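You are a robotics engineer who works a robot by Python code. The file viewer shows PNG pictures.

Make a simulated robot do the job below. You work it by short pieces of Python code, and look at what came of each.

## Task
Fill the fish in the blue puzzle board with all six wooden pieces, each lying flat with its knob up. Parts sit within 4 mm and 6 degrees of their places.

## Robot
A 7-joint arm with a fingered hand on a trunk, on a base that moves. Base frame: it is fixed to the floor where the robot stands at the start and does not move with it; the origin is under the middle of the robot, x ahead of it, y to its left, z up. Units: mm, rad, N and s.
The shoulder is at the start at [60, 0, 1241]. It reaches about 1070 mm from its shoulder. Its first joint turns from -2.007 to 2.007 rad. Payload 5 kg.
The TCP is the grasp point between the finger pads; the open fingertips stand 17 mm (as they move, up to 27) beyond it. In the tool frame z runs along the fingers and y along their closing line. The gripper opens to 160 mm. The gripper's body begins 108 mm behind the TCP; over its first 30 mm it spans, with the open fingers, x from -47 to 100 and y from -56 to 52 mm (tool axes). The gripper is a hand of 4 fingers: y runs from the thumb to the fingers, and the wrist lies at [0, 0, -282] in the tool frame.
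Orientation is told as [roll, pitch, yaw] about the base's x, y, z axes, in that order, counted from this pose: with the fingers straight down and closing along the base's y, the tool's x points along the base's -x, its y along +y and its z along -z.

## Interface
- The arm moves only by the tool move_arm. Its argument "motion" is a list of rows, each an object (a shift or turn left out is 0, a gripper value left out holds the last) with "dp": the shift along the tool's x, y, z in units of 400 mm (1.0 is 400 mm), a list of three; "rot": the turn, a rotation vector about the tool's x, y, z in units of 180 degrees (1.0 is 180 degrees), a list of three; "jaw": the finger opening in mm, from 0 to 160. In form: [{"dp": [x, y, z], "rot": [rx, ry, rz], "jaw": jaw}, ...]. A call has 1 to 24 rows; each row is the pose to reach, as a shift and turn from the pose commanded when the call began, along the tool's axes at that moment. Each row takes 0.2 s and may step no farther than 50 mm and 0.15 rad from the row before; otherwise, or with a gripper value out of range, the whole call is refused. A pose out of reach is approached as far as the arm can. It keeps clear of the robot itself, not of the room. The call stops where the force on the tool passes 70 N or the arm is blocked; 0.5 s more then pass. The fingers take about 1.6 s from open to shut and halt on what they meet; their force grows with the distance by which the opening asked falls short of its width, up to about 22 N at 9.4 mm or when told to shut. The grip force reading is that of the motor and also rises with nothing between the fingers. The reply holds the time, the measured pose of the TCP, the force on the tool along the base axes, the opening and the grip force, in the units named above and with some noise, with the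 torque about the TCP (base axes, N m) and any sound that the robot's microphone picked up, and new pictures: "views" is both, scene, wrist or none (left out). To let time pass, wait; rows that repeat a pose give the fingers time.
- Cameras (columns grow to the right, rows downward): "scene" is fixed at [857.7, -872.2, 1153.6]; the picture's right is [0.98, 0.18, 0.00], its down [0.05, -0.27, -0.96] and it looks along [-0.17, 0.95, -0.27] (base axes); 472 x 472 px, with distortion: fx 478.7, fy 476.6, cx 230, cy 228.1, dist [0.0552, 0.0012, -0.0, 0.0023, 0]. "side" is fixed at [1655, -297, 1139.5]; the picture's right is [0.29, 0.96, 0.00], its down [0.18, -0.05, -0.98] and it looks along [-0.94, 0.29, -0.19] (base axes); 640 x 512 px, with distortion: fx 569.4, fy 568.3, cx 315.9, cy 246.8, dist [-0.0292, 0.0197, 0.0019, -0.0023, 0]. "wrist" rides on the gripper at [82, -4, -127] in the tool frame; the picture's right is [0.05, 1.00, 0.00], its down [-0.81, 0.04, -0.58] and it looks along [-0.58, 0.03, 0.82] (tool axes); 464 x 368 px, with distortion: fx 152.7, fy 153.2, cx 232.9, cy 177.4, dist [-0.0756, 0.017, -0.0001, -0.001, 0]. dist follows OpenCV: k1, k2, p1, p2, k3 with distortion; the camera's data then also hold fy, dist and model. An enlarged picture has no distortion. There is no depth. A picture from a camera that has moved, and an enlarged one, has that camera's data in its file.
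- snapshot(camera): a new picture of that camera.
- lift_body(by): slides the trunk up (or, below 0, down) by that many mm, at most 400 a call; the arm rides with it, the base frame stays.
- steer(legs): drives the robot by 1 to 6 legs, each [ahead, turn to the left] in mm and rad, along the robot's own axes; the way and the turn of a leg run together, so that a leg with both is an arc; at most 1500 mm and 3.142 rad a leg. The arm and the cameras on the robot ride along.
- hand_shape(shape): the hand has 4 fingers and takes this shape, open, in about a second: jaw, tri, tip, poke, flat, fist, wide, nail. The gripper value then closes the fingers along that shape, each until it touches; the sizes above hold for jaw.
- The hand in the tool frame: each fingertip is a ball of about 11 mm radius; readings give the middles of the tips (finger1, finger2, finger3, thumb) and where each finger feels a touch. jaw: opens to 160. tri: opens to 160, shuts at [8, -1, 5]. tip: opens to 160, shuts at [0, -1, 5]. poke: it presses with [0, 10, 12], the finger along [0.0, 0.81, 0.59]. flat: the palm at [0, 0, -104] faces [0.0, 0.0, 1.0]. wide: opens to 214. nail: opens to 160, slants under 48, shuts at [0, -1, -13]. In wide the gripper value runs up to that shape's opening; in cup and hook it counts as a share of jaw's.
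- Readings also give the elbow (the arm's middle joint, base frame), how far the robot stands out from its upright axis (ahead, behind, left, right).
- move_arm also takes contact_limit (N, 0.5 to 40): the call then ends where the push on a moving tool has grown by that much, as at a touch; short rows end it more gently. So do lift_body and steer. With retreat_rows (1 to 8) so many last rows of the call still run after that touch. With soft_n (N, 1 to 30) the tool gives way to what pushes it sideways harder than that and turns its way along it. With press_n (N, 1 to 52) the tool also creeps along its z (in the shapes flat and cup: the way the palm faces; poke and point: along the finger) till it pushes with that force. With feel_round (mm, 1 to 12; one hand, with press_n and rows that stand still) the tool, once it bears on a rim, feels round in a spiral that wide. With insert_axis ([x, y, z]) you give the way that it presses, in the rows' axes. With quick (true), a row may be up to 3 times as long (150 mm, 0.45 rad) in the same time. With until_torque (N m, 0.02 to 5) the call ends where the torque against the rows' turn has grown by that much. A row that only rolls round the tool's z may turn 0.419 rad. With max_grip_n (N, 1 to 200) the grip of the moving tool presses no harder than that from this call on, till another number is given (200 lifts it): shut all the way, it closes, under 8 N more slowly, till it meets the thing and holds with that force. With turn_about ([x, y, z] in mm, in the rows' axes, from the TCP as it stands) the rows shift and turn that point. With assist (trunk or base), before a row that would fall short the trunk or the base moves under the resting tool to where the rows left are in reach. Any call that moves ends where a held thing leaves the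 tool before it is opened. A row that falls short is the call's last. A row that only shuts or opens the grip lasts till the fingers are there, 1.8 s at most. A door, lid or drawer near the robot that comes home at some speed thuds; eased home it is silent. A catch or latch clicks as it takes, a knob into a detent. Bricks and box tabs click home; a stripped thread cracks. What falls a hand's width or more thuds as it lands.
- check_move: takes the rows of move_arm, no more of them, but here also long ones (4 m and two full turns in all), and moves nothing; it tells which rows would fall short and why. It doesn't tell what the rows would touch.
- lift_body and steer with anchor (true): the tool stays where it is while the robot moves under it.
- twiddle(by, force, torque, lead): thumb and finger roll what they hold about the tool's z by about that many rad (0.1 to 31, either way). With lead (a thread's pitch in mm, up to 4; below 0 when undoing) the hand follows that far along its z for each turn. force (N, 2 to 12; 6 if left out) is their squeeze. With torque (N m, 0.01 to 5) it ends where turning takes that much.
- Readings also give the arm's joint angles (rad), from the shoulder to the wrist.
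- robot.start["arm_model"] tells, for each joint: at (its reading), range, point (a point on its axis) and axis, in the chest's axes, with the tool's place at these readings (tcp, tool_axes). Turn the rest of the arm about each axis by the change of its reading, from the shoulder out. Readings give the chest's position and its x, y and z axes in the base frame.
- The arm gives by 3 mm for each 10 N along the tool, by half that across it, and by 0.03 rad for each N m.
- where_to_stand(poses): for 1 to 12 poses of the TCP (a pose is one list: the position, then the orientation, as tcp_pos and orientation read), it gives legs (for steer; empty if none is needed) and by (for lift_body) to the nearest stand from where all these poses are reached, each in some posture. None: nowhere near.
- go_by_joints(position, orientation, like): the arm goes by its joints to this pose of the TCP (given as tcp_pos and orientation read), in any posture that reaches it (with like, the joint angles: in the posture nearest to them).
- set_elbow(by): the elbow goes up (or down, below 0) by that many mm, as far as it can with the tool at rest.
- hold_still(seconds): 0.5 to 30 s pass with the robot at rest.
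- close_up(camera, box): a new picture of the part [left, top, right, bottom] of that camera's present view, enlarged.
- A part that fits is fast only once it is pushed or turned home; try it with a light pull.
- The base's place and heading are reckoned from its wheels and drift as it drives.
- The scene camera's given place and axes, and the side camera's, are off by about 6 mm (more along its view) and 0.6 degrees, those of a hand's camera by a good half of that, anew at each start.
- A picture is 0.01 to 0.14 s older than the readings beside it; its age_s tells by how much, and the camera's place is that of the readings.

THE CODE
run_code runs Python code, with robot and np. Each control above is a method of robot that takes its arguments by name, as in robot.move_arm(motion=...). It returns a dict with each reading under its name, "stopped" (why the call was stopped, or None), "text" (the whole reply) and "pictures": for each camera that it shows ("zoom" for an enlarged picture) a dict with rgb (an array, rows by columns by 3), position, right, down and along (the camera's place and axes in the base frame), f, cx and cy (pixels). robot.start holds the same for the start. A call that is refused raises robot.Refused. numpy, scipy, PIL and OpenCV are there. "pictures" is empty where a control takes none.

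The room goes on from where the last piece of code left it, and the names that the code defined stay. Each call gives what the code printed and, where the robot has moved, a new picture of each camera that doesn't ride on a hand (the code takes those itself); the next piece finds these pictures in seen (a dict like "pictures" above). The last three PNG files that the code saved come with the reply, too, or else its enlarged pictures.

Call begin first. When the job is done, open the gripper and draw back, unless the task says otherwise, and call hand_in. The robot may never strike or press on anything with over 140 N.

Request:
begin()

```text
The code runs in /workdir/runs/start0.
t: 0.0
tcp_pos: [482.6, -254.4, 1111.5]
orientation: [0.0, -0.001, -0.001]
ft_force: [-1.2, 0.1, 0.4]
ft_torque: [-0.01, -0.02, -0.01]
finger_gap: 160.1
grip_force: 0.1
shape: jaw
fingertips: [[30.0, 90.5, 7.2], [0.1, 89.7, 7.4], [-29.9, 89.6, 6.7], [0.0, -92.3, 3.6]]
joint angles: [0.457, 0.314, -0.098, 1.915, -0.25, 1.07, -2.431]
elbow: [200.1, -72.6, 1596.3]
trunk travel left (down, up): [-850.0, 140.0]
robot x, y, heading: [2.2, 1.6, -0.001]
stands out: [549.0, 302.0, 345.0, 361.0]
chest position: [0.9, -0.7, 1247.6]
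chest axes: [[1.0, 0.0, 0.0], [0.0, 1.0, 0.0], [0.0, 0.0, 1.0]]
at 0 s; pictures: scene, side
```

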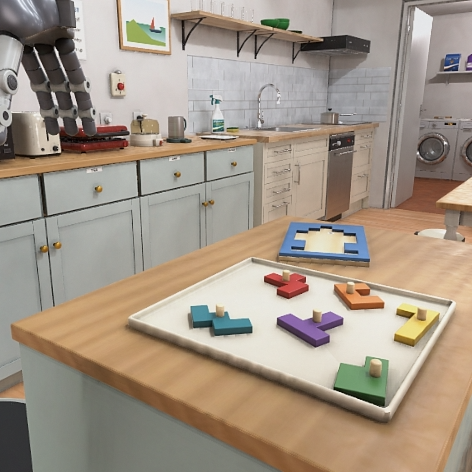

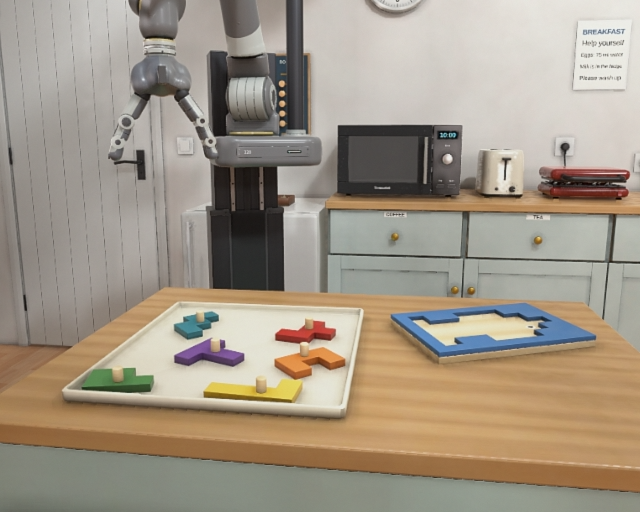

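```python
import numpy as np, cv2, json
from PIL import Image
print(robot.start.keys())
for k,v in robot.start.items():
    if k not in('pictures','text'): print(k,v)
for k,p in robot.start['pictures'].items():
    print(k,{a:b for a,b in p.items() if a!='rgb'})
r=robot.snapshot(camera='wrist')
print(r['text'])
print({a:b for a,b in r['pictures']['wrist'].items() if a!='rgb'})
Image.fromarray(r['pictures']['wrist']['rgb']).resize((928,736),Image.LANCZOS).save('w.png')
z1=robot.close_up(camera='side',box=[380,260,610,400])
Image.fromarray(z1['pictures']['zoom']['rgb']).save('z1.png')
z2=robot.close_up(camera='side',box=[50,260,380,440])
Image.fromarray(z2['pictures']['zoom']['rgb']).save('z2.png')
print({a:b for a,b in z2['pictures']['zoom'].items() if a!='rgb'},z2['pictures']['zoom']['rgb'].shape)
```

```text
dict_keys(['stopped', 'text', 't', 'tcp_pos', 'orientation', 'ft_force', 'ft_torque', 'finger_gap', 'grip_force', 'shape', 'fingertips', 'joint angles', 'elbow', 'trunk travel left (down, up)', 'robot x, y, heading', 'stands out', 'chest position', 'chest axes', 'pictures', 'arm_model'])
stopped None
t 0.0
tcp_pos [482.6, -254.4, 1111.5]
orientation [0.0, -0.001, -0.001]
ft_force [-1.2, 0.1, 0.4]
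ft_torque [-0.01, -0.02, -0.01]
finger_gap 160.1
grip_force 0.1
shape jaw
fingertips [[30.0, 90.5, 7.2], [0.1, 89.7, 7.4], [-29.9, 89.6, 6.7], [0.0, -92.3, 3.6]]
joint angles [0.457, 0.314, -0.098, 1.915, -0.25, 1.07, -2.431]
elbow [200.1, -72.6, 1596.3]
trunk travel left (down, up) [-850.0, 140.0]
robot x, y, heading [2.2, 1.6, -0.001]
stands out [549.0, 302.0, 345.0, 361.0]
chest position [0.9, -0.7, 1247.6]
chest axes [[1.0, 0.0, 0.0], [0.0, 1.0, 0.0], [0.0, 0.0, 1.0]]
arm_model {'at': [0.4571, 0.31381, -0.09739, 1.91445, -0.24923, 1.07041, -2.43194], 'range': [[-1.95477, 1.95477], [-0.31416, 2.70526], [-2.56563, 2.56563], [0.03491, 2.56563], [-2.86234, 2.86234], [-2.86234, 2.86234], [-3.00197, 3.00197]], 'point': [[60.0, 0.0, -105.9], [59.9, 0.0, -5.9], [92.1, -15.8, 104.5], [199.0, -72.6, 349.9], [303.8, -138.5, 304.6], [481.9, -253.3, 141.6], [482.0, -253.3, 71.6]], 'axis': [[0.0, 0.0, -1.0], [0.4413, 0.8974, 0.0], [0.2769, -0.1362, 0.9512], [0.5222, 0.8523, -0.03], [0.6662, -0.4297, -0.6096], [0.6577, 0.564, -0.4993], [0.0008, 0.0005, -1.0]], 'slides': [False, False, False, False, False, False, False], 'tcp': [482.1, -253.2, -140.1], 'tool_axes': [[-1.0, 0.0007, -0.0008], [0.0007, 1.0, 0.0005], [0.0008, 0.0005, -1.0]]}
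scene {'position': array([ 857.7, -872.2, 1153.6]), 'right': array([0.9839, 0.1788, 0.    ]), 'down': array([ 0.0491, -0.2701, -0.9616]), 'along': array([-0.1719,  0.9461, -0.2745]), 'f': 478.7, 'cx': 230.0, 'cy': 228.1, 'fy': 476.6, 'dist': array([ 0.0552,  0.0012, -0.    ,  0.0023,  0.    ]), 'model': 'radial', 'age_s': 0.078}
wrist {'position': array([ 400.1, -256.7, 1240.1]), 'right': array([-0.0517,  0.9987,  0.0014]), 'down': array([0.8151, 0.0413, 0.5778]), 'along': array([ 0.577 ,  0.0311, -0.8161]), 'f': 152.7, 'cx': 232.9, 'cy': 177.4, 'fy': 153.2, 'dist': array([-0.0756,  0.017 , -0.0001, -0.001 ,  0.    ]), 'model': 'radial', 'age_s': 0.043}
side {'position': array([1655. , -297. , 1139.5]), 'right': array([0.2925, 0.9563, 0.    ]), 'down': array([ 0.1784, -0.0546, -0.9824]), 'along': array([-0.9395,  0.2874, -0.1865]), 'f': 569.4, 'cx': 315.9, 'cy': 246.8, 'fy': 568.3, 'dist': array([-0.0292,  0.0197,  0.0019, -0.0023,  0.    ]), 'model': 'radial', 'age_s': 0.099}
taken
{'position': array([ 400.1, -256.7, 1240.1]), 'right': array([-0.0517,  0.9987,  0.0014]), 'down': array([0.8151, 0.0413, 0.5778]), 'along': array([ 0.577 ,  0.0311, -0.8161]), 'f': 152.7, 'cx': 232.9, 'cy': 177.4, 'fy': 153.2, 'dist': array([-0.0756,  0.017 , -0.0001, -0.001 ,  0.    ]), 'model': 'radial', 'age_s': 0.043}
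{'position': array([1655. , -297. , 1139.5]), 'right': array([0.2925, 0.9563, 0.    ]), 'down': array([ 0.1784, -0.0546, -0.9824]), 'along': array([-0.9395,  0.2874, -0.1865]), 'f': 1101.0, 'cx': 515.3, 'cy': 55.7, 'age_s': 0.099} (512, 640, 3)
at 0 s; pictures: w.png, z1.png, z2.png
```

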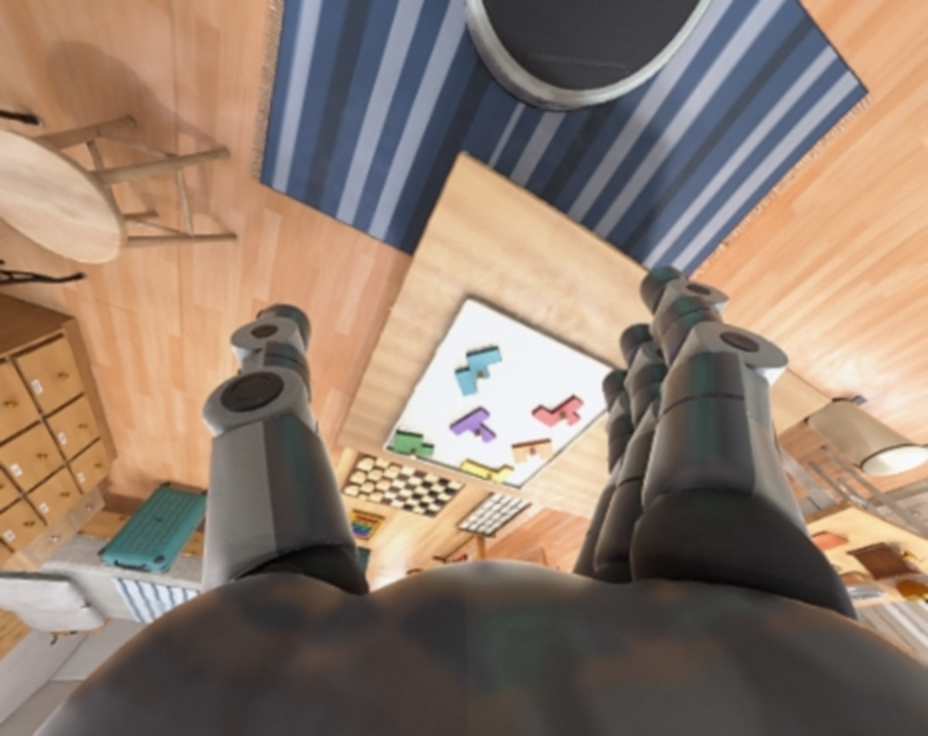

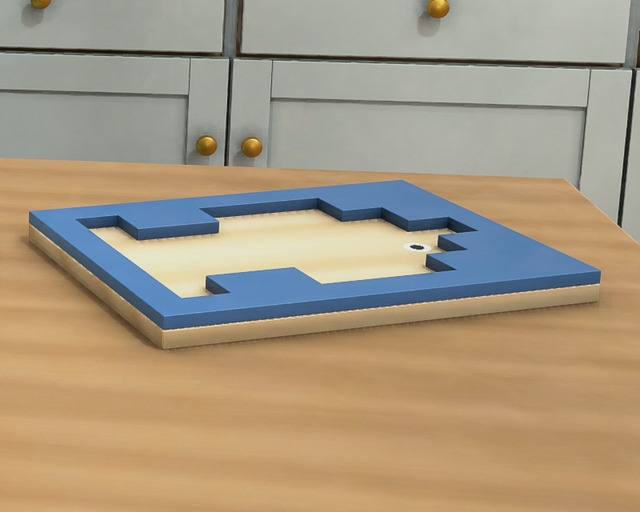

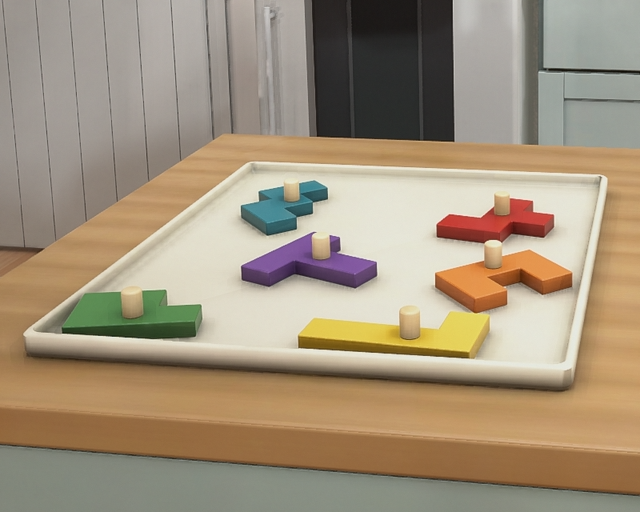

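```python
def cam(p): return {a:b for a,b in p.items()}
def zoom(c,box,name=None):
    z=robot.close_up(camera=c,box=box)['pictures']['zoom']
    if name: Image.fromarray(z['rgb']).save(name)
    return z
zs1=zoom('scene',[265,200,385,290],'z1.png')
zs2=zoom('scene',[120,230,460,440],'z2.png')
zb1=z1['pictures']['zoom']; zb2=z2['pictures']['zoom']
for z in (zs1,zs2,zb1,zb2): print({a:b for a,b in z.items() if a!='rgb'},z['rgb'].shape)
def ray(p,uv):
    uv=np.array(uv,float).reshape(-1,2)
    f=p['f'];fy=p.get('fy',f)
    if 'dist' in p:
        K=np.array([[f,0,p['cx']],[0,fy,p['cy']],[0,0,1.]])
        n=cv2.undistortPointsIter(uv.reshape(-1,1,2),K,np.array(p['dist'],float),None,None,(cv2.TERM_CRITERIA_COUNT|cv2.TERM_CRITERIA_EPS,100,1e-9)).reshape(-1,2)
    else:
        n=np.stack([(uv[:,0]-p['cx'])/f,(uv[:,1]-p['cy'])/fy],1)
    d=n[:,:1]*p['right']+n[:,1:]*p['down']+p['along']
    return d/np.linalg.norm(d,axis=1,keepdims=True)
def onplane(p,uv,z):
    d=ray(p,uv); o=np.array(p['position'])
    return o+d*((z-o[2])/d[:,2:3])
def proj(p,X):
    X=np.array(X,float).reshape(-1,3)-p['position']
    c=np.stack([X@p['right'],X@p['down'],X@p['along']],1)
    x=c[:,0]/c[:,2];y=c[:,1]/c[:,2]
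    if 'dist' in p:
        k1,k2,p1,p2,k3=p['dist'];r2=x*x+y*y
        g=1+k1*r2+k2*r2*r2+k3*r2**3
        x,y=x*g+2*p1*x*y+p2*(r2+2*x*x),y*g+p1*(r2+2*y*y)+2*p2*x*y
    return np.stack([p['f']*x+p['cx'],p.get('fy',p['f'])*y+p['cy']],1)
def tri(obs):
    A=np.zeros((3,3));b=np.zeros(3)
    for p,uv in obs:
        d=ray(p,uv)[0];M=np.eye(3)-np.outer(d,d);A+=M;b+=M@p['position']
    X=np.linalg.solve(A,b)
    return X,[float(np.linalg.norm(np.cross(X-p['position'],ray(p,uv)[0]))) for p,uv in obs]
```

```text
{'position': array([ 857.7, -872.2, 1153.6]), 'right': array([0.9839, 0.1788, 0.    ]), 'down': array([ 0.0491, -0.2701, -0.9616]), 'along': array([-0.1719,  0.9461, -0.2745]), 'f': 1900.5, 'cx': -138.6, 'cy': 168.8, 'age_s': 0.078} (472, 472, 3)
{'position': array([ 857.7, -872.2, 1153.6]), 'right': array([0.9839, 0.1788, 0.    ]), 'down': array([ 0.0491, -0.2701, -0.9616]), 'along': array([-0.1719,  0.9461, -0.2745]), 'f': 672.0, 'cx': 154.1, 'cy': 130.0, 'age_s': 0.078} (472, 472, 3)
{'position': array([1655. , -297. , 1139.5]), 'right': array([0.2925, 0.9563, 0.    ]), 'down': array([ 0.1784, -0.0546, -0.9824]), 'along': array([-0.9395,  0.2874, -0.1865]), 'f': 1563.5, 'cx': -176.3, 'cy': 25.8, 'age_s': 0.099} (512, 640, 3)
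{'position': array([1655. , -297. , 1139.5]), 'right': array([0.2925, 0.9563, 0.    ]), 'down': array([ 0.1784, -0.0546, -0.9824]), 'along': array([-0.9395,  0.2874, -0.1865]), 'f': 1101.0, 'cx': 515.3, 'cy': 55.7, 'age_s': 0.099} (512, 640, 3)
at 0 s; pictures: z1.png, z2.png
```

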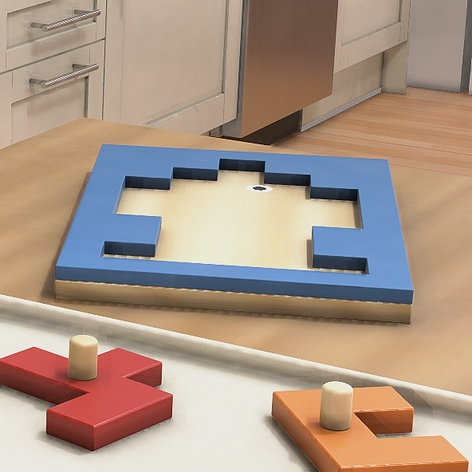

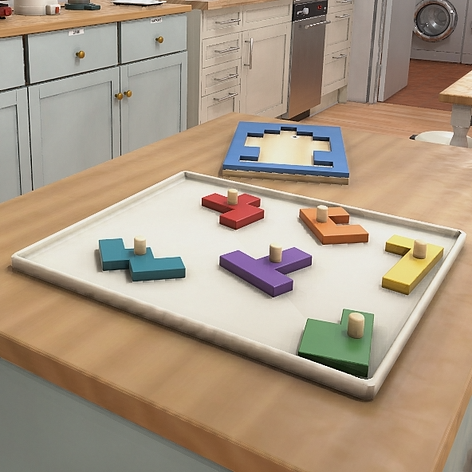

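```python
pts={'b_near_left':((55,265),(29,212)),'b_near_right':((413,290),(164,317)),'b_far_right':((388,159),(601,271)),'b_far_left':((102,144),(403,180))}
for k,(a,b) in pts.items(): print(k,tri([(zs1,a),(zb1,b)]))
kn={'teal':((140,240),(291,183)),'red':((232,191),(502,195)),'purple':((276,247),(321,235)),'orange':((322,208),(493,243)),'yellow':((420,243),(409,309)),'green':((356,315),(132,290))}
K0={}
for k,(a,b) in kn.items():
    K0[k]=tri([(zs2,a),(zb2,b)])[0];print(k,tri([(zs2,a),(zb2,b)]))
tr={'a':((12,257),(250,162)),'b':((185,171),(606,177)),'c':((466,233),(572,372)),'d':((373,386),(25,334))}
for k,(a,b) in tr.items(): print(k,tri([(zs2,a),(zb2,b)]))
S=robot.start['pictures']
print(tri([(S['scene'],(11,324)),(S['side'],(165,288))]))
print(onplane(S['side'],[(165,288),(585,302),(0,422),(640,468)],905))
```

```text
b_near_left (array([785.37169145, 102.86094131, 831.00111848]), [8.54767526209436, 8.54767526209409])
b_near_right (array([970.83159494,  95.25863518, 831.0245239 ]), [8.406610724809111, 8.406610724809115])
b_far_right (array([980.6005029 , 365.75122456, 829.34000329]), [10.173234943181567, 10.173234943181713])
b_far_left (array([794.83192793, 374.25181983, 828.92778152]), [10.872798470538727, 10.872798470538827])
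teal (array([ 721.99956265, -217.32157514,  846.40731189]), [7.1862910706376, 7.186291070637557])
red (array([809.7987007 , -52.15351845, 846.66014616]), [7.550780486516828, 7.550780486516573])
purple (array([ 866.31099148, -210.07198684,  847.86736928]), [7.863481053516192, 7.863481053516285])
orange (array([920.34038245, -91.74195284, 847.79287637]), [7.914002708120735, 7.914002708120794])
yellow (array([1016.87783368, -174.26479545,  848.09811282]), [7.532803182941368, 7.53280318294143])
green (array([ 934.14372526, -341.00970324,  850.16153843]), [5.577187785336732, 5.577187785336513])
a (array([ 585.60622601, -244.31362144,  828.48442753]), [8.252492769003092, 8.252492769003078])
b (array([731.94404255,  72.1189576 , 827.16739644]), [8.665445558459421, 8.665445558459393])
c (array([1086.08880223,  -90.30290409,  826.9869427 ]), [7.107571009249655, 7.107571009249684])
d (array([ 940.69539326, -407.35213705,  830.57925898]), [6.590461173845729, 6.590461173845792])
(array([ 400.94303007, -261.92469512,  811.01625285]), [6.9713163073622075, 6.971316307361971])
[[ 741.02441268 -269.66791204  905.        ]
 [1004.65795391  316.2594784   905.        ]
 [1153.93962875 -422.23066447  905.        ]
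 [1367.72393376   37.99008355  905.        ]]
at 0 s; pictures: none, as the robot has not moved
```

```python
P=[list(v[:2])+[835,0,0,0] for v in K0.values()]+[[810,120,835,0,0,0],[950,120,835,0,0,0],[950,340,835,0,0,0],[810,340,835,0,0,0]]
P=[[float(a) for a in p] for p in P]
r=robot.where_to_stand(poses=P); print(r['text'])
P2=[p[:2]+[950.,0,0,0] for p in P]
r=robot.where_to_stand(poses=P2); print(r['text'])
print(onplane(S['scene'],[(11,324),(288,218),(250,472),(472,400)],811))
print(onplane(S['side'],[(165,288),(585,302),(0,422),(640,468)],811))
w0=robot.snapshot(camera='wrist')['pictures']['wrist']
print(onplane(w0,[(231,76),(320,131),(170,222)],811))
print(onplane(w0,[(235,10),(260,46),(290,54),(330,35),(355,5)],300))
```

```text
legs: None
by: None
legs: None
by: None
[[ 410.73158404 -275.39768288  811.        ]
 [ 785.00426528  440.02258342  811.        ]
 [ 809.36056248 -503.67133589  811.        ]
 [1042.47252007 -347.88663122  811.        ]]
[[ 374.65466765 -258.71176591  811.        ]
 [ 743.96647274  562.08630556  811.        ]
 [ 953.08813666 -472.42973679  811.        ]
 [1252.5684957   172.2718228   811.        ]]
[[ 407.42355272 -260.05547723  811.        ]
 [ 525.77908047    4.73141213  811.        ]
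 [ 958.81584009 -506.22698718  811.        ]]
[[ 159.21400333 -257.47198217  300.        ]
 [ 280.43239541 -129.1338195   300.        ]
 [ 301.24341692   24.90839873  300.        ]
 [ 212.5884125   200.10600472  300.        ]
 [ 109.80132014  270.741348    300.        ]]
at 0 s; pictures: scene, side
```

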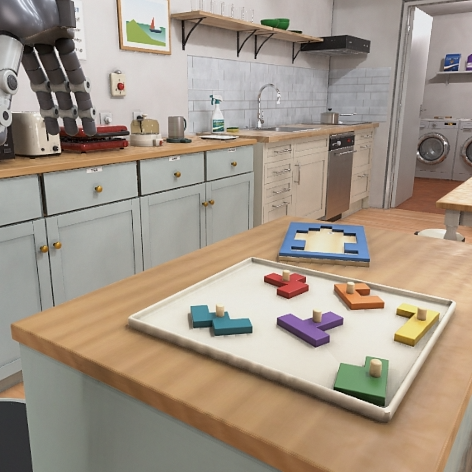

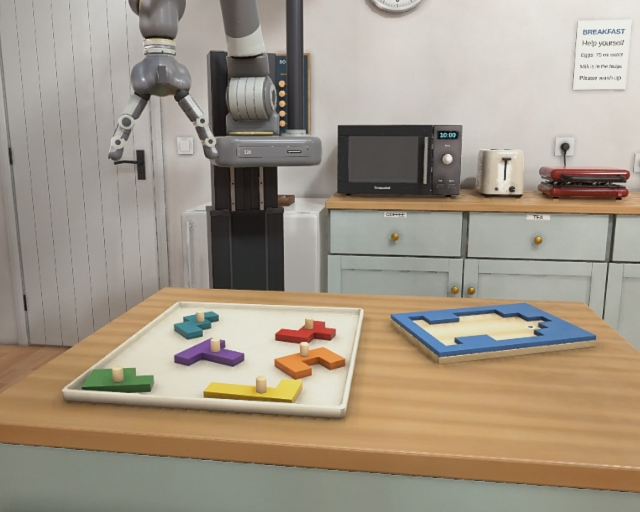

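```python
names=list(K0.keys())+['b1','b2','b3','b4']
for n,p in zip(names,P):
    r=robot.where_to_stand(poses=[p]); print(n,p[:2],r['text'].replace('\n',' '))
for idx in ([0,1,2,3,6,7,8,9],[0,1,2,3,4,6,7,8,9],[0,1,2,3,5,6,7,8,9],[4,5]):
    r=robot.where_to_stand(poses=[P[i] for i in idx]); print(idx,r['text'].replace('\n',' '))
for pit in (-0.1,-0.2,-0.3):
    Q=[list(p) for p in P]
    for i in (4,5): Q[i][4]=pit;Q[i][5]=-0.44
    r=robot.where_to_stand(poses=Q); print(pit,r['text'].replace('\n',' '))
am=robot.start['arm_model'];pt=np.array(am['point'])
print(np.linalg.norm(pt[3]-pt[1]),np.linalg.norm(pt[5]-pt[3]))
```

```text
teal [721.9995626502181, -217.32157513980223] legs: [[0.0, -0.785], [106.1, 0.0], [0.0, 0.785]] by: 0.0
red [809.798700697736, -52.15351844963132] legs: [[150.0, 0.0]] by: 0.0
purple [866.310991479116, -210.07198683649366] legs: [[0.0, 0.321], [237.2, 0.0], [0.0, -0.321]] by: -100.0
orange [920.3403824461133, -91.74195284014412] legs: [[0.0, 0.321], [237.2, 0.0], [0.0, -0.321]] by: -100.0
yellow [1016.8778336752722, -174.26479544599218] legs: [[0.0, -0.838], [1009.0, 0.0], [0.0, 0.838]] by: -100.0
green [934.1437252589102, -341.0097032446755] legs: [[0.0, -1.107], [670.8, 0.0], [0.0, 1.107]] by: -100.0
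b1 [810.0, 120.0] legs: [[150.0, 0.0]] by: 0.0
b2 [950.0, 120.0] legs: [[0.0, 0.785], [424.3, 0.0], [0.0, -0.785]] by: 0.0
b3 [950.0, 340.0] legs: [[0.0, 0.785], [424.3, 0.0], [0.0, -0.785]] by: 0.0
b4 [810.0, 340.0] legs: [[0.0, 0.321], [237.2, 0.0], [0.0, -0.321]] by: 0.0
[0, 1, 2, 3, 6, 7, 8, 9] legs: [[0.0, 0.321], [237.2, 0.0], [0.0, -0.321]] by: -100.0
[0, 1, 2, 3, 4, 6, 7, 8, 9] legs: None by: None
[0, 1, 2, 3, 5, 6, 7, 8, 9] legs: None by: None
[4, 5] legs: [[0.0, -0.909], [855.1, 0.0], [0.0, 0.909]] by: -100.0
-0.1 legs: [[0.0, 0.321], [237.2, 0.0], [0.0, -0.583]] by: -100.0
-0.2 legs: [[0.0, 0.321], [237.2, 0.0], [0.0, -0.321]] by: -100.0
-0.3 legs: [[0.0, 0.321], [237.2, 0.0], [0.0, -0.321]] by: -100.0
388.8614277605841 395.06175466627997
at 0 s; pictures: scene, side
```

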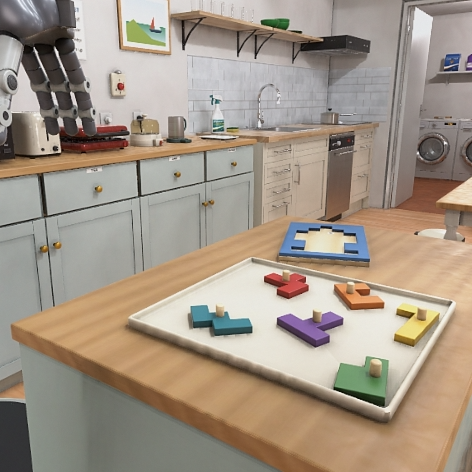

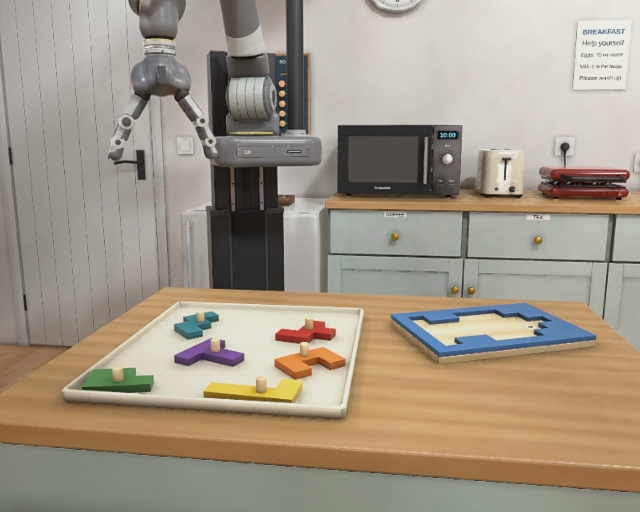

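```python
from scipy.spatial.transform import Rotation as Rot, Slerp
R0=np.diag([-1.,1,-1])
def o2R(o): return Rot.from_euler('xyz',o).as_matrix()@R0
def R2o(R): return Rot.from_matrix(R@R0.T).as_euler('xyz')
last={}
def upd(r):
    global last
    last=r; return r
def brief(r):
    print('t',r['t'],'stop',r['stopped'],'tcp',r['tcp_pos'],r['orientation'],'F',r['ft_force'],'gap',r['finger_gap'],'grip',r['grip_force'])
def jaw(j,n=3,**kw):
    return upd(robot.move_arm(motion=[{'jaw':j}]*n,**kw))
ims=[]
for sh in ('tri','tip','nail'):
    r=robot.hand_shape(shape=sh); print(sh,r['fingertips'])
    for j in (40,13):
        r=jaw(j); print(j,r['finger_gap'],r['fingertips'])
    w=robot.snapshot(camera='wrist')['pictures']['wrist']
    z=zoom('side',[100,80,230,200])
    ims.append(np.vstack([cv2.resize(w['rgb'],(464,368)),cv2.resize(z['rgb'],(464,371))]))
print(r['text'])
Image.fromarray(np.hstack(ims)).save('a.png')
```

```text
tri [[29.9, 90.5, 5.7], [0.4, 90.2, 5.9], [-29.8, 117.0, -9.3], [0.1, -93.1, 3.5]]
40 39.4 [[29.3, 30.2, 6.0], [-0.1, 30.5, 6.6], [-30.0, 124.0, -14.3], [-0.2, -32.9, 4.7]]
13 13.8 [[29.5, 16.1, 5.7], [-0.8, 15.7, 6.2], [-29.7, 120.3, -10.8], [-0.5, -18.9, 3.9]]
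tip [[29.5, 113.4, -7.1], [-0.2, 89.7, 6.8], [-30.2, 124.7, -15.1], [-0.2, -89.1, 6.1]]
40 39.1 [[29.6, 125.6, -14.6], [-0.2, 29.8, 7.7], [-30.2, 124.7, -15.1], [-0.5, -32.6, 4.3]]
13 12.5 [[29.6, 125.6, -14.6], [0.2, 17.1, 5.7], [-31.0, 123.9, -12.9], [0.7, -19.2, 3.8]]
nail [[29.6, 125.6, -14.6], [-0.1, 88.8, 6.8], [-30.0, 122.7, -13.3], [-0.4, -88.0, 5.9]]
40 39.5 [[30.2, 124.5, -14.2], [0.2, 30.0, -12.6], [-30.3, 124.4, -13.9], [0.5, -33.5, -14.7]]
13 12.2 [[30.2, 124.5, -14.2], [1.1, 17.0, -11.6], [-30.3, 124.4, -13.9], [0.4, -19.7, -13.6]]
t: 17.8
tcp_pos: [482.1, -253.0, 1113.2]
orientation: [0.0, -0.001, -0.001]
ft_force: [-0.7, -0.4, 0.3]
mean force: [-0.06, -0.02, -0.14]
ft_torque: [0.02, -0.01, -0.02]
finger_gap: 12.2
grip_force: 0.0
shape: nail
fingertips: [[30.2, 124.5, -14.2], [1.1, 17.0, -11.6], [-30.3, 124.4, -13.9], [0.4, -19.7, -13.6]]
joint angles: [0.457, 0.316, -0.098, 1.915, -0.25, 1.068, -2.431]
elbow: [198.4, -71.8, 1597.6]
joints allow a turn about the tool's z of: [6.283, -0.698]
trunk travel left (down, up): [-850.0, 140.0]
robot x, y, heading: [2.2, 1.6, -0.001]
stands out: [549.0, 302.0, 345.0, 345.0]
chest position: [0.9, -0.7, 1247.6]
chest axes: [[1.0, 0.0, -0.0001], [0.0, 1.0, 0.0], [0.0001, 0.0, 1.0]]
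at 18 s; pictures: scene, side, a.png
```

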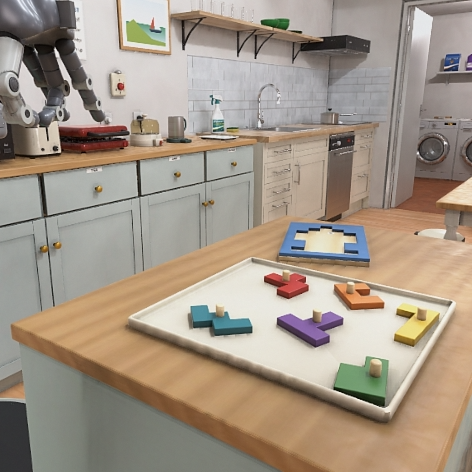

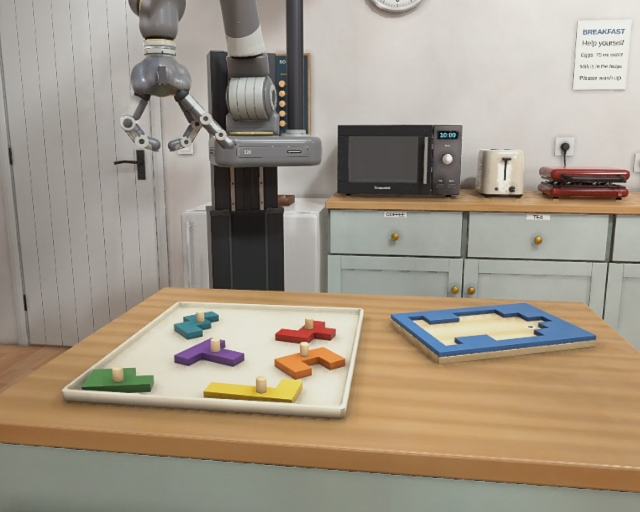

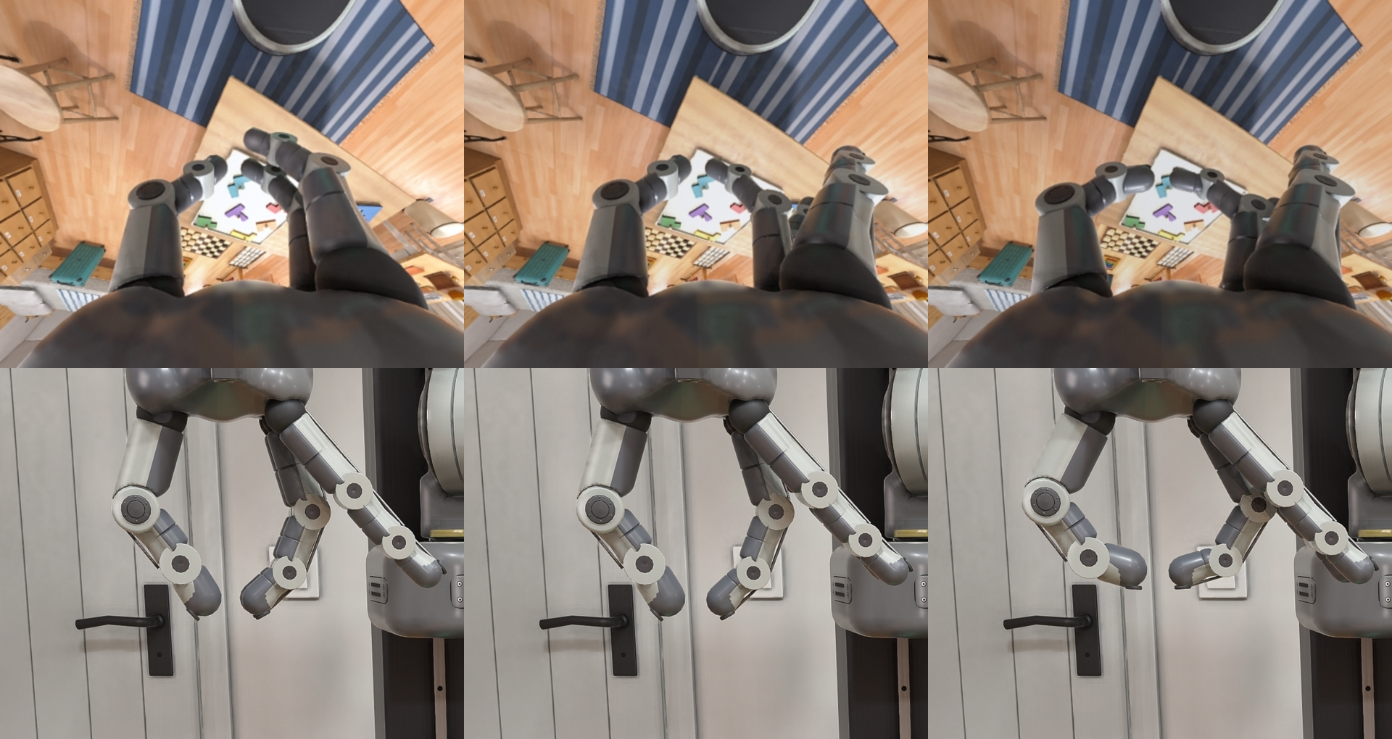

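```python
r=upd(robot.hand_shape(shape='tip'))
cmd={'p':np.array(r['tcp_pos'],float),'R':o2R(r['orientation'])}
def sync(r=None):
    r=r or last
    cmd['p']=np.array(r['tcp_pos'],float);cmd['R']=o2R(r['orientation'])
def row(p,R,j=None):
    d={'dp':[float(a) for a in cmd['R'].T@(np.array(p)-cmd['p'])/400],'rot':[float(a) for a in Rot.from_matrix(cmd['R'].T@R).as_rotvec()/np.pi]}
    if j is not None: d['jaw']=float(j)
    return d
def goto(p,R=None,j=None,step=30,rstep=0.1,hold=0,verbose=False,**kw):
    p=np.array(p,float)
    if R is None: R=cmd['R'].copy()
    elif np.shape(R)==(3,): R=o2R(R)
    p0=cmd['p'].copy();Ra=cmd['R'].copy()
    rv=Rot.from_matrix(Ra.T@R).as_rotvec()
    n=max(1,int(np.ceil(max(np.linalg.norm(p-p0)/step,np.linalg.norm(rv)/rstep))))
    poses=[(p0+(p-p0)*(i+1)/n,Ra@Rot.from_rotvec(rv*(i+1)/n).as_matrix()) for i in range(n)]+[(p,R)]*hold
    while poses:
        ch,poses=poses[:24],poses[24:]
        r=upd(robot.move_arm(motion=[row(a,b,j) for a,b in ch],**kw))
        err=np.linalg.norm(np.array(r['tcp_pos'])-ch[-1][0])
        if r['stopped'] or err>6 or 'short' in r['text']:
            print('STOP/short',r['stopped'],round(err,1));
            if verbose or not r['stopped']: print(r['text'])
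            sync(r); return r
        cmd['p'],cmd['R']=ch[-1][0].copy(),ch[-1][1].copy()
    return r
def wsnap(name=None,scale=2):
    w=robot.snapshot(camera='wrist')['pictures']['wrist']
    if name: Image.fromarray(w['rgb']).resize((464*scale,368*scale),Image.LANCZOS).save(name)
    return w
r=goto([440,30,1110],[0,0,-0.44],j=160); brief(r)
w1=wsnap('w.png')
```

```text
t 21.4 stop None tcp [439.5, 27.7, 1109.9] [-0.001, -0.001, -0.439] F [0.2, -0.3, 0.6] gap 160.1 grip 0.0
at 21 s; pictures: scene, side, w.png
```

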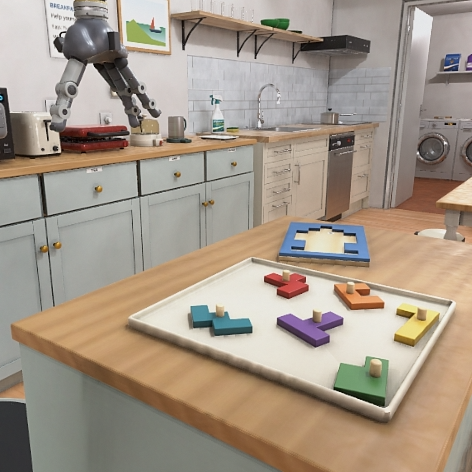

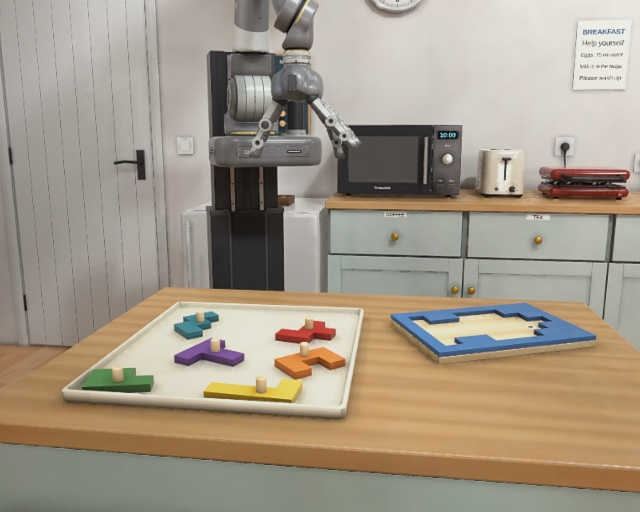

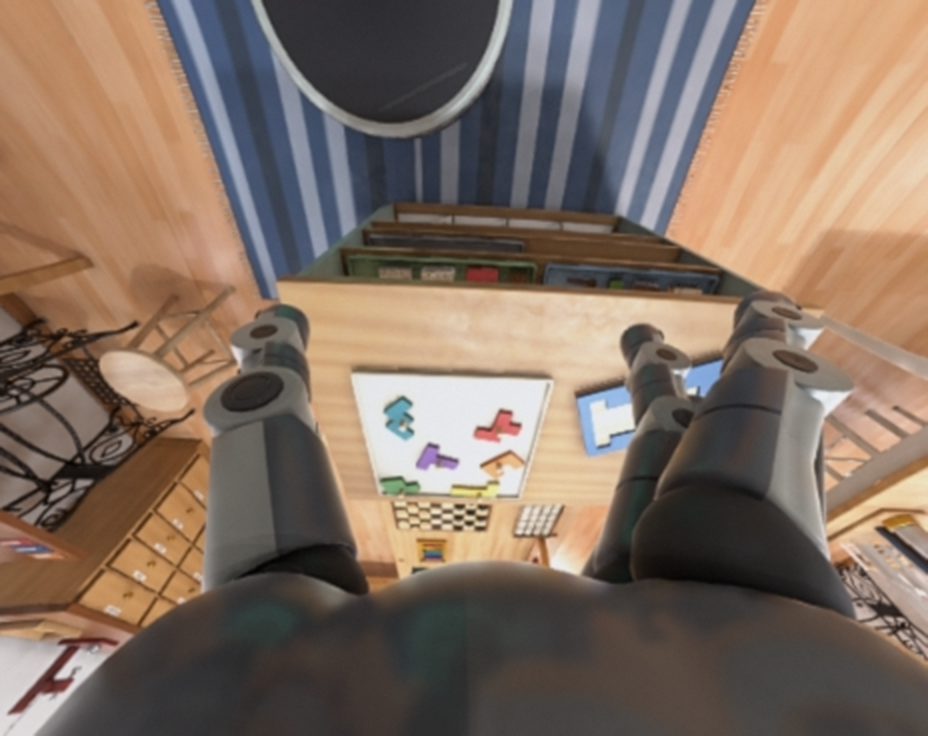

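```python
nv=np.array([np.cos(-0.43),np.sin(-0.43)]);tv=np.array([-nv[1],nv[0]])
def nt(X): X=np.atleast_2d(X); return np.round(np.stack([X[:,:2]@nv,X[:,:2]@tv],1),1)
print('top edge',nt(onplane(w1,np.array([(278,280),(500,287),(720,296)])/2,811)))
print('floor edge',nt(onplane(w1,np.array([(385,204),(500,208),(625,215)])/2,0)))
for z in (0,100,200,250,300): print('base',z,nt(onplane(w1,np.array([(398,137)])/2,z)))
print('corner tri',tri([(w0,(231,76)),(w1,(139,140))]))
z=zoom('wrist',[110,30,400,170],'z1.png')
```

```text
top edge [[481.6 -66.9]
 [482.1 264.5]
 [477.8 614.7]]
floor edge [[504.  -87.7]
 [502.5 343.2]
 [498.5 828.8]]
base 0 [[289.2 -23.4]]
base 100 [[290.6  -4.7]]
base 200 [[291.9  13.9]]
base 250 [[292.6  23.2]]
base 300 [[293.2  32.5]]
corner tri (array([ 408.50617455, -259.90145709,  813.39915206]), [1.13153595053824, 1.1315359505383407])
at 21 s; pictures: z1.png
```

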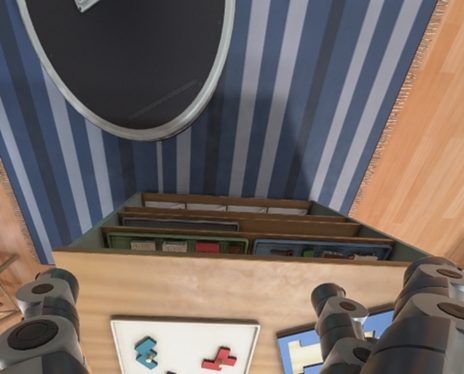

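```python
r=upd(robot.steer(legs=[[0,0.819],[187,0],[0,-1.249],[70,0]])); print(r['text']); sync(r)
w2=wsnap('w.png')
print(nt(np.array(r['robot x, y, heading'][:2])))
```

```text
t: 29.4
tcp_pos: [592.6, -71.8, 1109.5]
orientation: [-0.001, 0.0, -0.914]
ft_force: [0.1, 0.0, 0.5]
ft_torque: [0.01, 0.0, -0.03]
finger_gap: 160.1
grip_force: 0.0
shape: tip
fingertips: [[30.5, 124.8, -14.6], [0.3, 91.6, 5.7], [-30.3, 124.4, -13.9], [-0.7, -93.0, 4.1]]
joint angles: [0.019, 0.068, 0.096, 2.253, -0.264, 0.956, -1.302]
elbow: [301.2, 49.9, 1623.6]
trunk travel left (down, up): [-850.0, 140.0]
robot x, y, heading: [187.9, 102.2, -0.478]
stands out: [535.0, 302.0, 345.0, 345.0]
chest position: [189.4, 103.7, 1245.5]
chest axes: [[0.889, -0.4579, 0.0004], [0.4579, 0.889, -0.0001], [-0.0003, 0.0002, 1.0]]
[[128.2 171.2]]
at 29 s; pictures: scene, side, w.png
```

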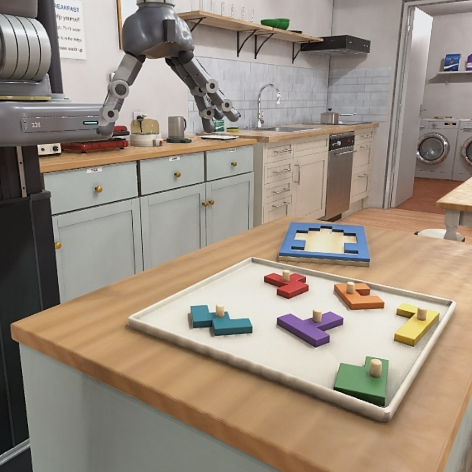

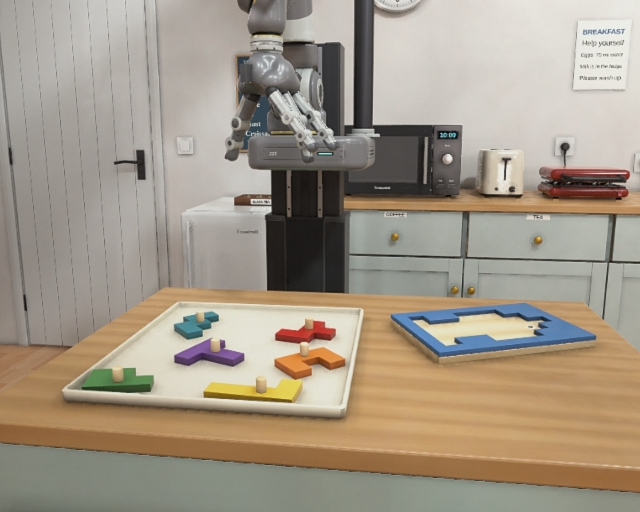

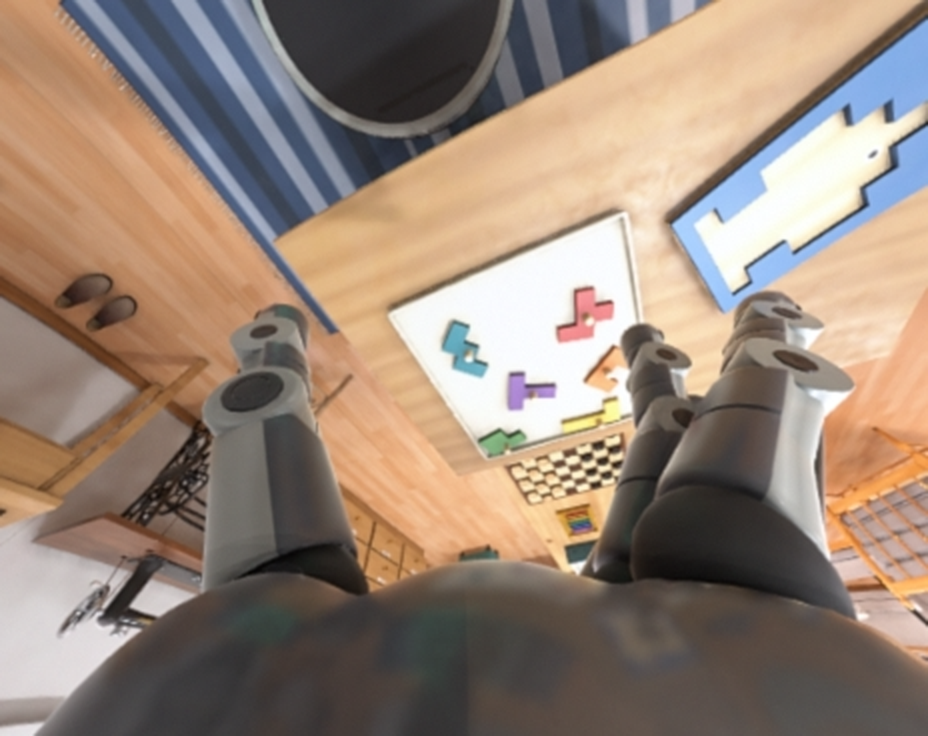

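```python
print('top edge',nt(onplane(w2,np.array([(276,240),(500,108),(700,8)])/2,812)))
r=upd(robot.steer(legs=[[42,0]])); print(r['text']); sync(r)
print(nt(np.array(r['robot x, y, heading'][:2])))
w3=wsnap('w.png')
```

```text
top edge [[480.8 -67. ]
 [478.1 266.4]
 [484.2 478.6]]
t: 30.7
tcp_pos: [629.3, -91.0, 1115.2]
orientation: [-0.001, 0.0, -0.914]
ft_force: [-0.4, 1.0, 0.7]
ft_torque: [-0.01, -0.04, -0.04]
finger_gap: 160.1
grip_force: 0.1
shape: tip
fingertips: [[30.5, 124.8, -14.6], [0.3, 91.6, 5.7], [-30.3, 124.4, -13.9], [-0.7, -93.0, 4.1]]
joint angles: [0.019, 0.059, 0.098, 2.248, -0.267, 0.974, -1.307]
elbow: [335.2, 32.0, 1624.4]
trunk travel left (down, up): [-850.0, 140.0]
robot x, y, heading: [228.2, 87.8, -0.475]
stands out: [535.0, 302.0, 345.0, 345.0]
chest position: [224.2, 85.7, 1247.2]
chest axes: [[0.889, -0.458, 0.0006], [0.458, 0.889, -0.0001], [-0.0005, 0.0003, 1.0]]
[[170.8 174.9]]
at 31 s; pictures: scene, side, w.png
```

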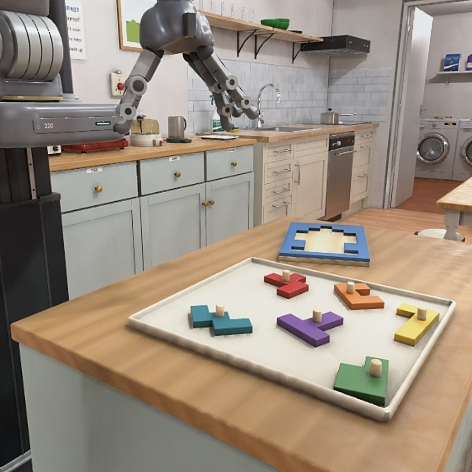

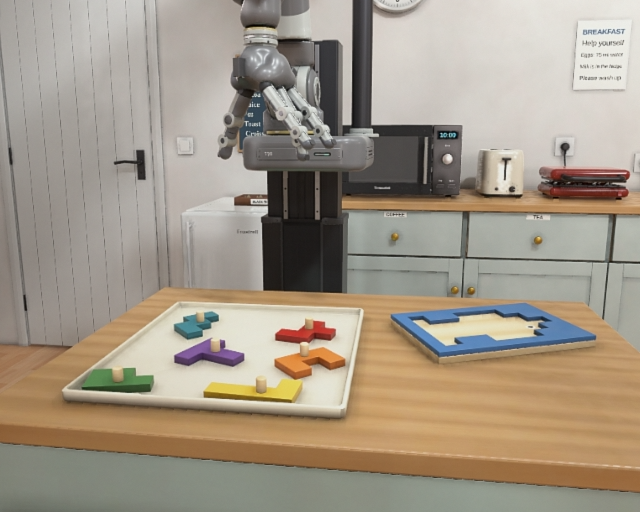

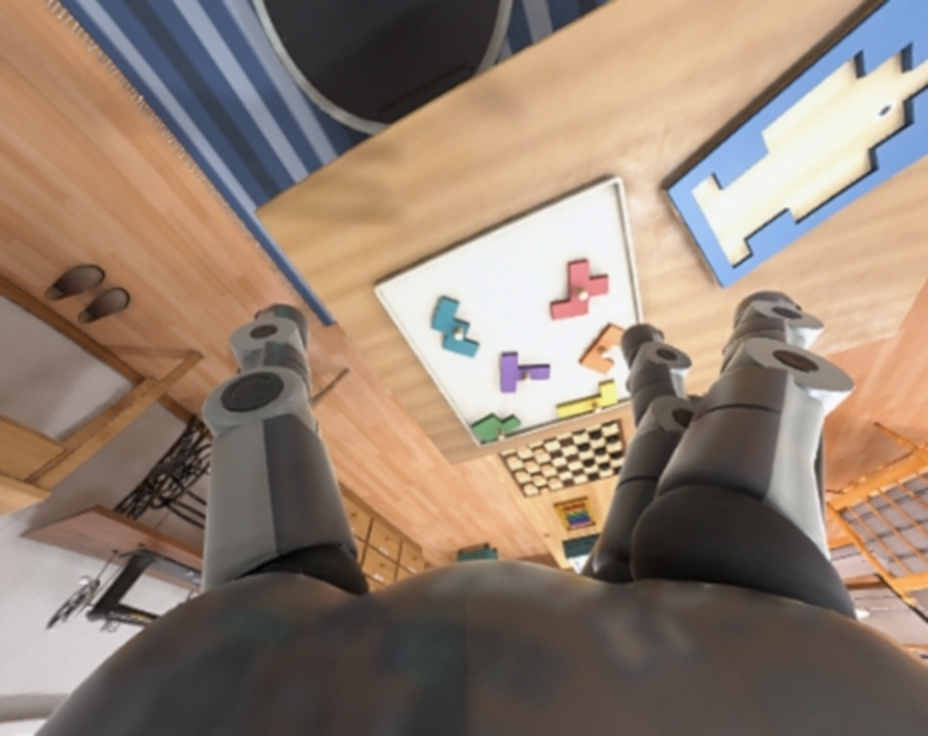

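```python
r=upd(robot.lift_body(by=-100)); brief(r)
r=upd(robot.hold_still(seconds=1)); sync(r); print(r['text'])
r=goto([920,225,930],[0,0,0],j=160,hold=2); print(r['text'])
wb1=wsnap('w.png')
```

```text
t 32.5 stop None tcp [630.1, -90.4, 1019.2] [-0.001, 0.002, -0.914] F [0.6, 0.1, -0.1] gap 160.1 grip 0.1
t: 33.5
tcp_pos: [629.9, -90.3, 1018.9]
orientation: [-0.001, 0.002, -0.914]
ft_force: [0.2, 0.2, 0.1]
mean force: [0.05, -0.22, 0.13]
ft_torque: [0.0, 0.01, -0.02]
finger_gap: 160.1
grip_force: 0.1
shape: tip
fingertips: [[30.5, 124.8, -14.6], [0.3, 91.6, 5.7], [-30.3, 124.4, -13.9], [-0.7, -93.0, 4.1]]
joint angles: [0.014, 0.052, 0.093, 2.244, -0.271, 0.986, -1.311]
elbow: [334.6, 30.2, 1525.5]
trunk travel left (down, up): [-750.0, 240.0]
robot x, y, heading: [228.1, 87.8, -0.475]
stands out: [535.0, 302.0, 345.0, 345.0]
chest position: [225.6, 85.5, 1148.9]
chest axes: [[0.889, -0.458, 0.0], [0.458, 0.889, -0.0001], [0.0001, 0.0, 1.0]]
t: 37.0
tcp_pos: [921.1, 225.1, 930.3]
orientation: [-0.003, -0.003, -0.004]
ft_force: [-0.2, 0.2, 0.0]
mean force: [0.77, 0.35, -0.06]
ft_torque: [0.04, -0.02, 0.01]
finger_gap: 160.1
grip_force: 0.1
shape: tip
fingertips: [[30.5, 124.8, -14.6], [0.3, 91.6, 5.7], [-30.3, 124.4, -13.9], [-0.7, -93.0, 4.1]]
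joint angles: [-0.524, 0.838, 0.342, 1.314, -0.634, 1.222, -1.468]
elbow: [589.4, 85.2, 1372.9]
joints allow a turn about the tool's z of: [5.934, -1.745]
trunk travel left (down, up): [-750.0, 240.0]
robot x, y, heading: [228.1, 87.8, -0.475]
stands out: [617.0, 302.0, 585.0, 345.0]
chest position: [225.5, 85.4, 1148.9]
chest axes: [[0.8889, -0.458, 0.0], [0.458, 0.8889, 0.0001], [-0.0001, 0.0, 1.0]]
at 37 s; pictures: scene, side, w.png
```

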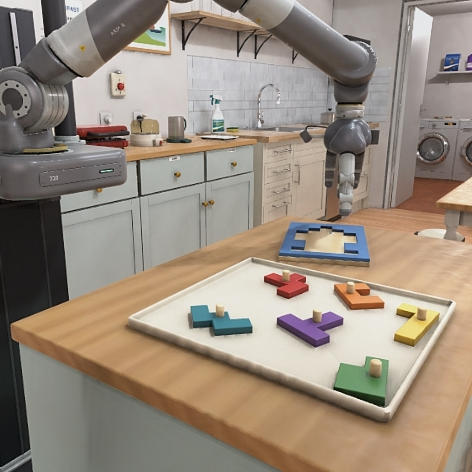

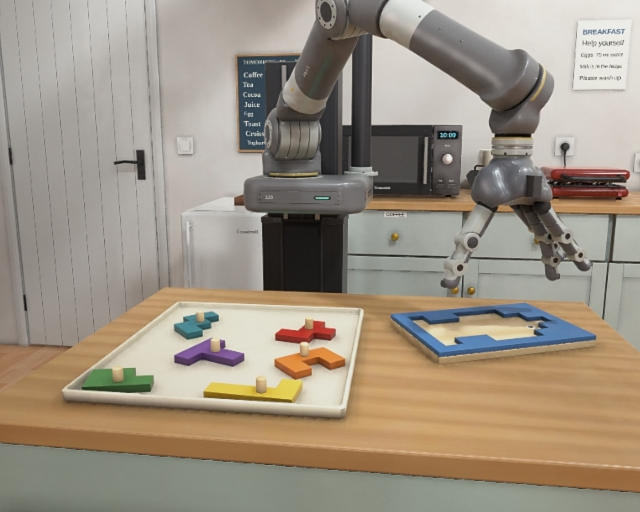

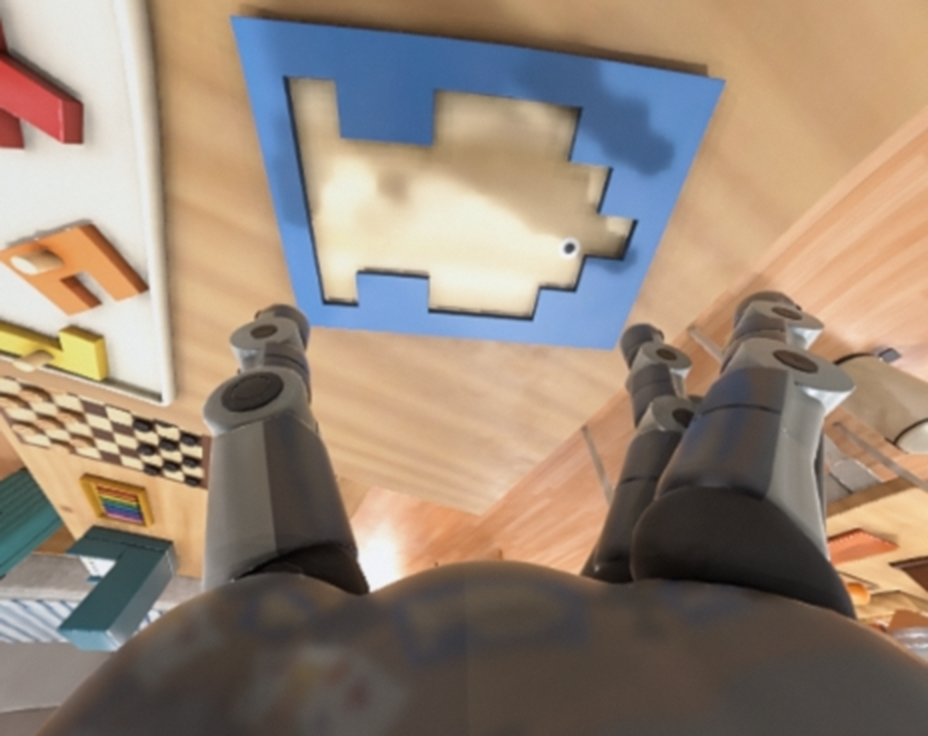

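```python
def rect(p,z,x0,x1,y0,y1,s=2):
    # image: columns -> +y , rows -> +x
    xs=np.arange(x0,x1,1/s);ys=np.arange(y0,y1,1/s)
    X,Y=np.meshgrid(xs,ys,indexing='ij')
    uv=proj(p,np.stack([X.ravel(),Y.ravel(),np.full(X.size,z)],1)).astype(np.float32)
    return cv2.remap(p['rgb'],uv[:,0].reshape(X.shape),uv[:,1].reshape(X.shape),cv2.INTER_CUBIC)
def zoomat(X,half,c='wrist',w=None):
    w=w or wsnap()
    uv=proj(w,X); 
    lo=uv.min(0)-half;hi=uv.max(0)+half
    H,W=w['rgb'].shape[:2]
    box=[int(max(0,lo[0])),int(max(0,lo[1])),int(min(W,hi[0])),int(min(H,hi[1]))]
    return zoom(c,box)
za=zoom('wrist',[125,15,245,175],'z1.png')
zb=zoom('wrist',[205,30,335,175],'z2.png')
print({a:b for a,b in za.items() if a!='rgb'})
Image.fromarray(rect(wb1,831,760,1010,70,400,3)).save('a.png')
```

```text
{'position': array([ 838.1,  221.1, 1058.2]), 'right': array([-0.0494,  0.9988, -0.0018]), 'down': array([0.8149, 0.0413, 0.5783]), 'along': array([ 0.5776,  0.0271, -0.8159]), 'f': 328.7, 'cx': 343.7, 'cy': 378.9, 'age_s': 0.044}
at 37 s; pictures: z1.png, z2.png, a.png
```

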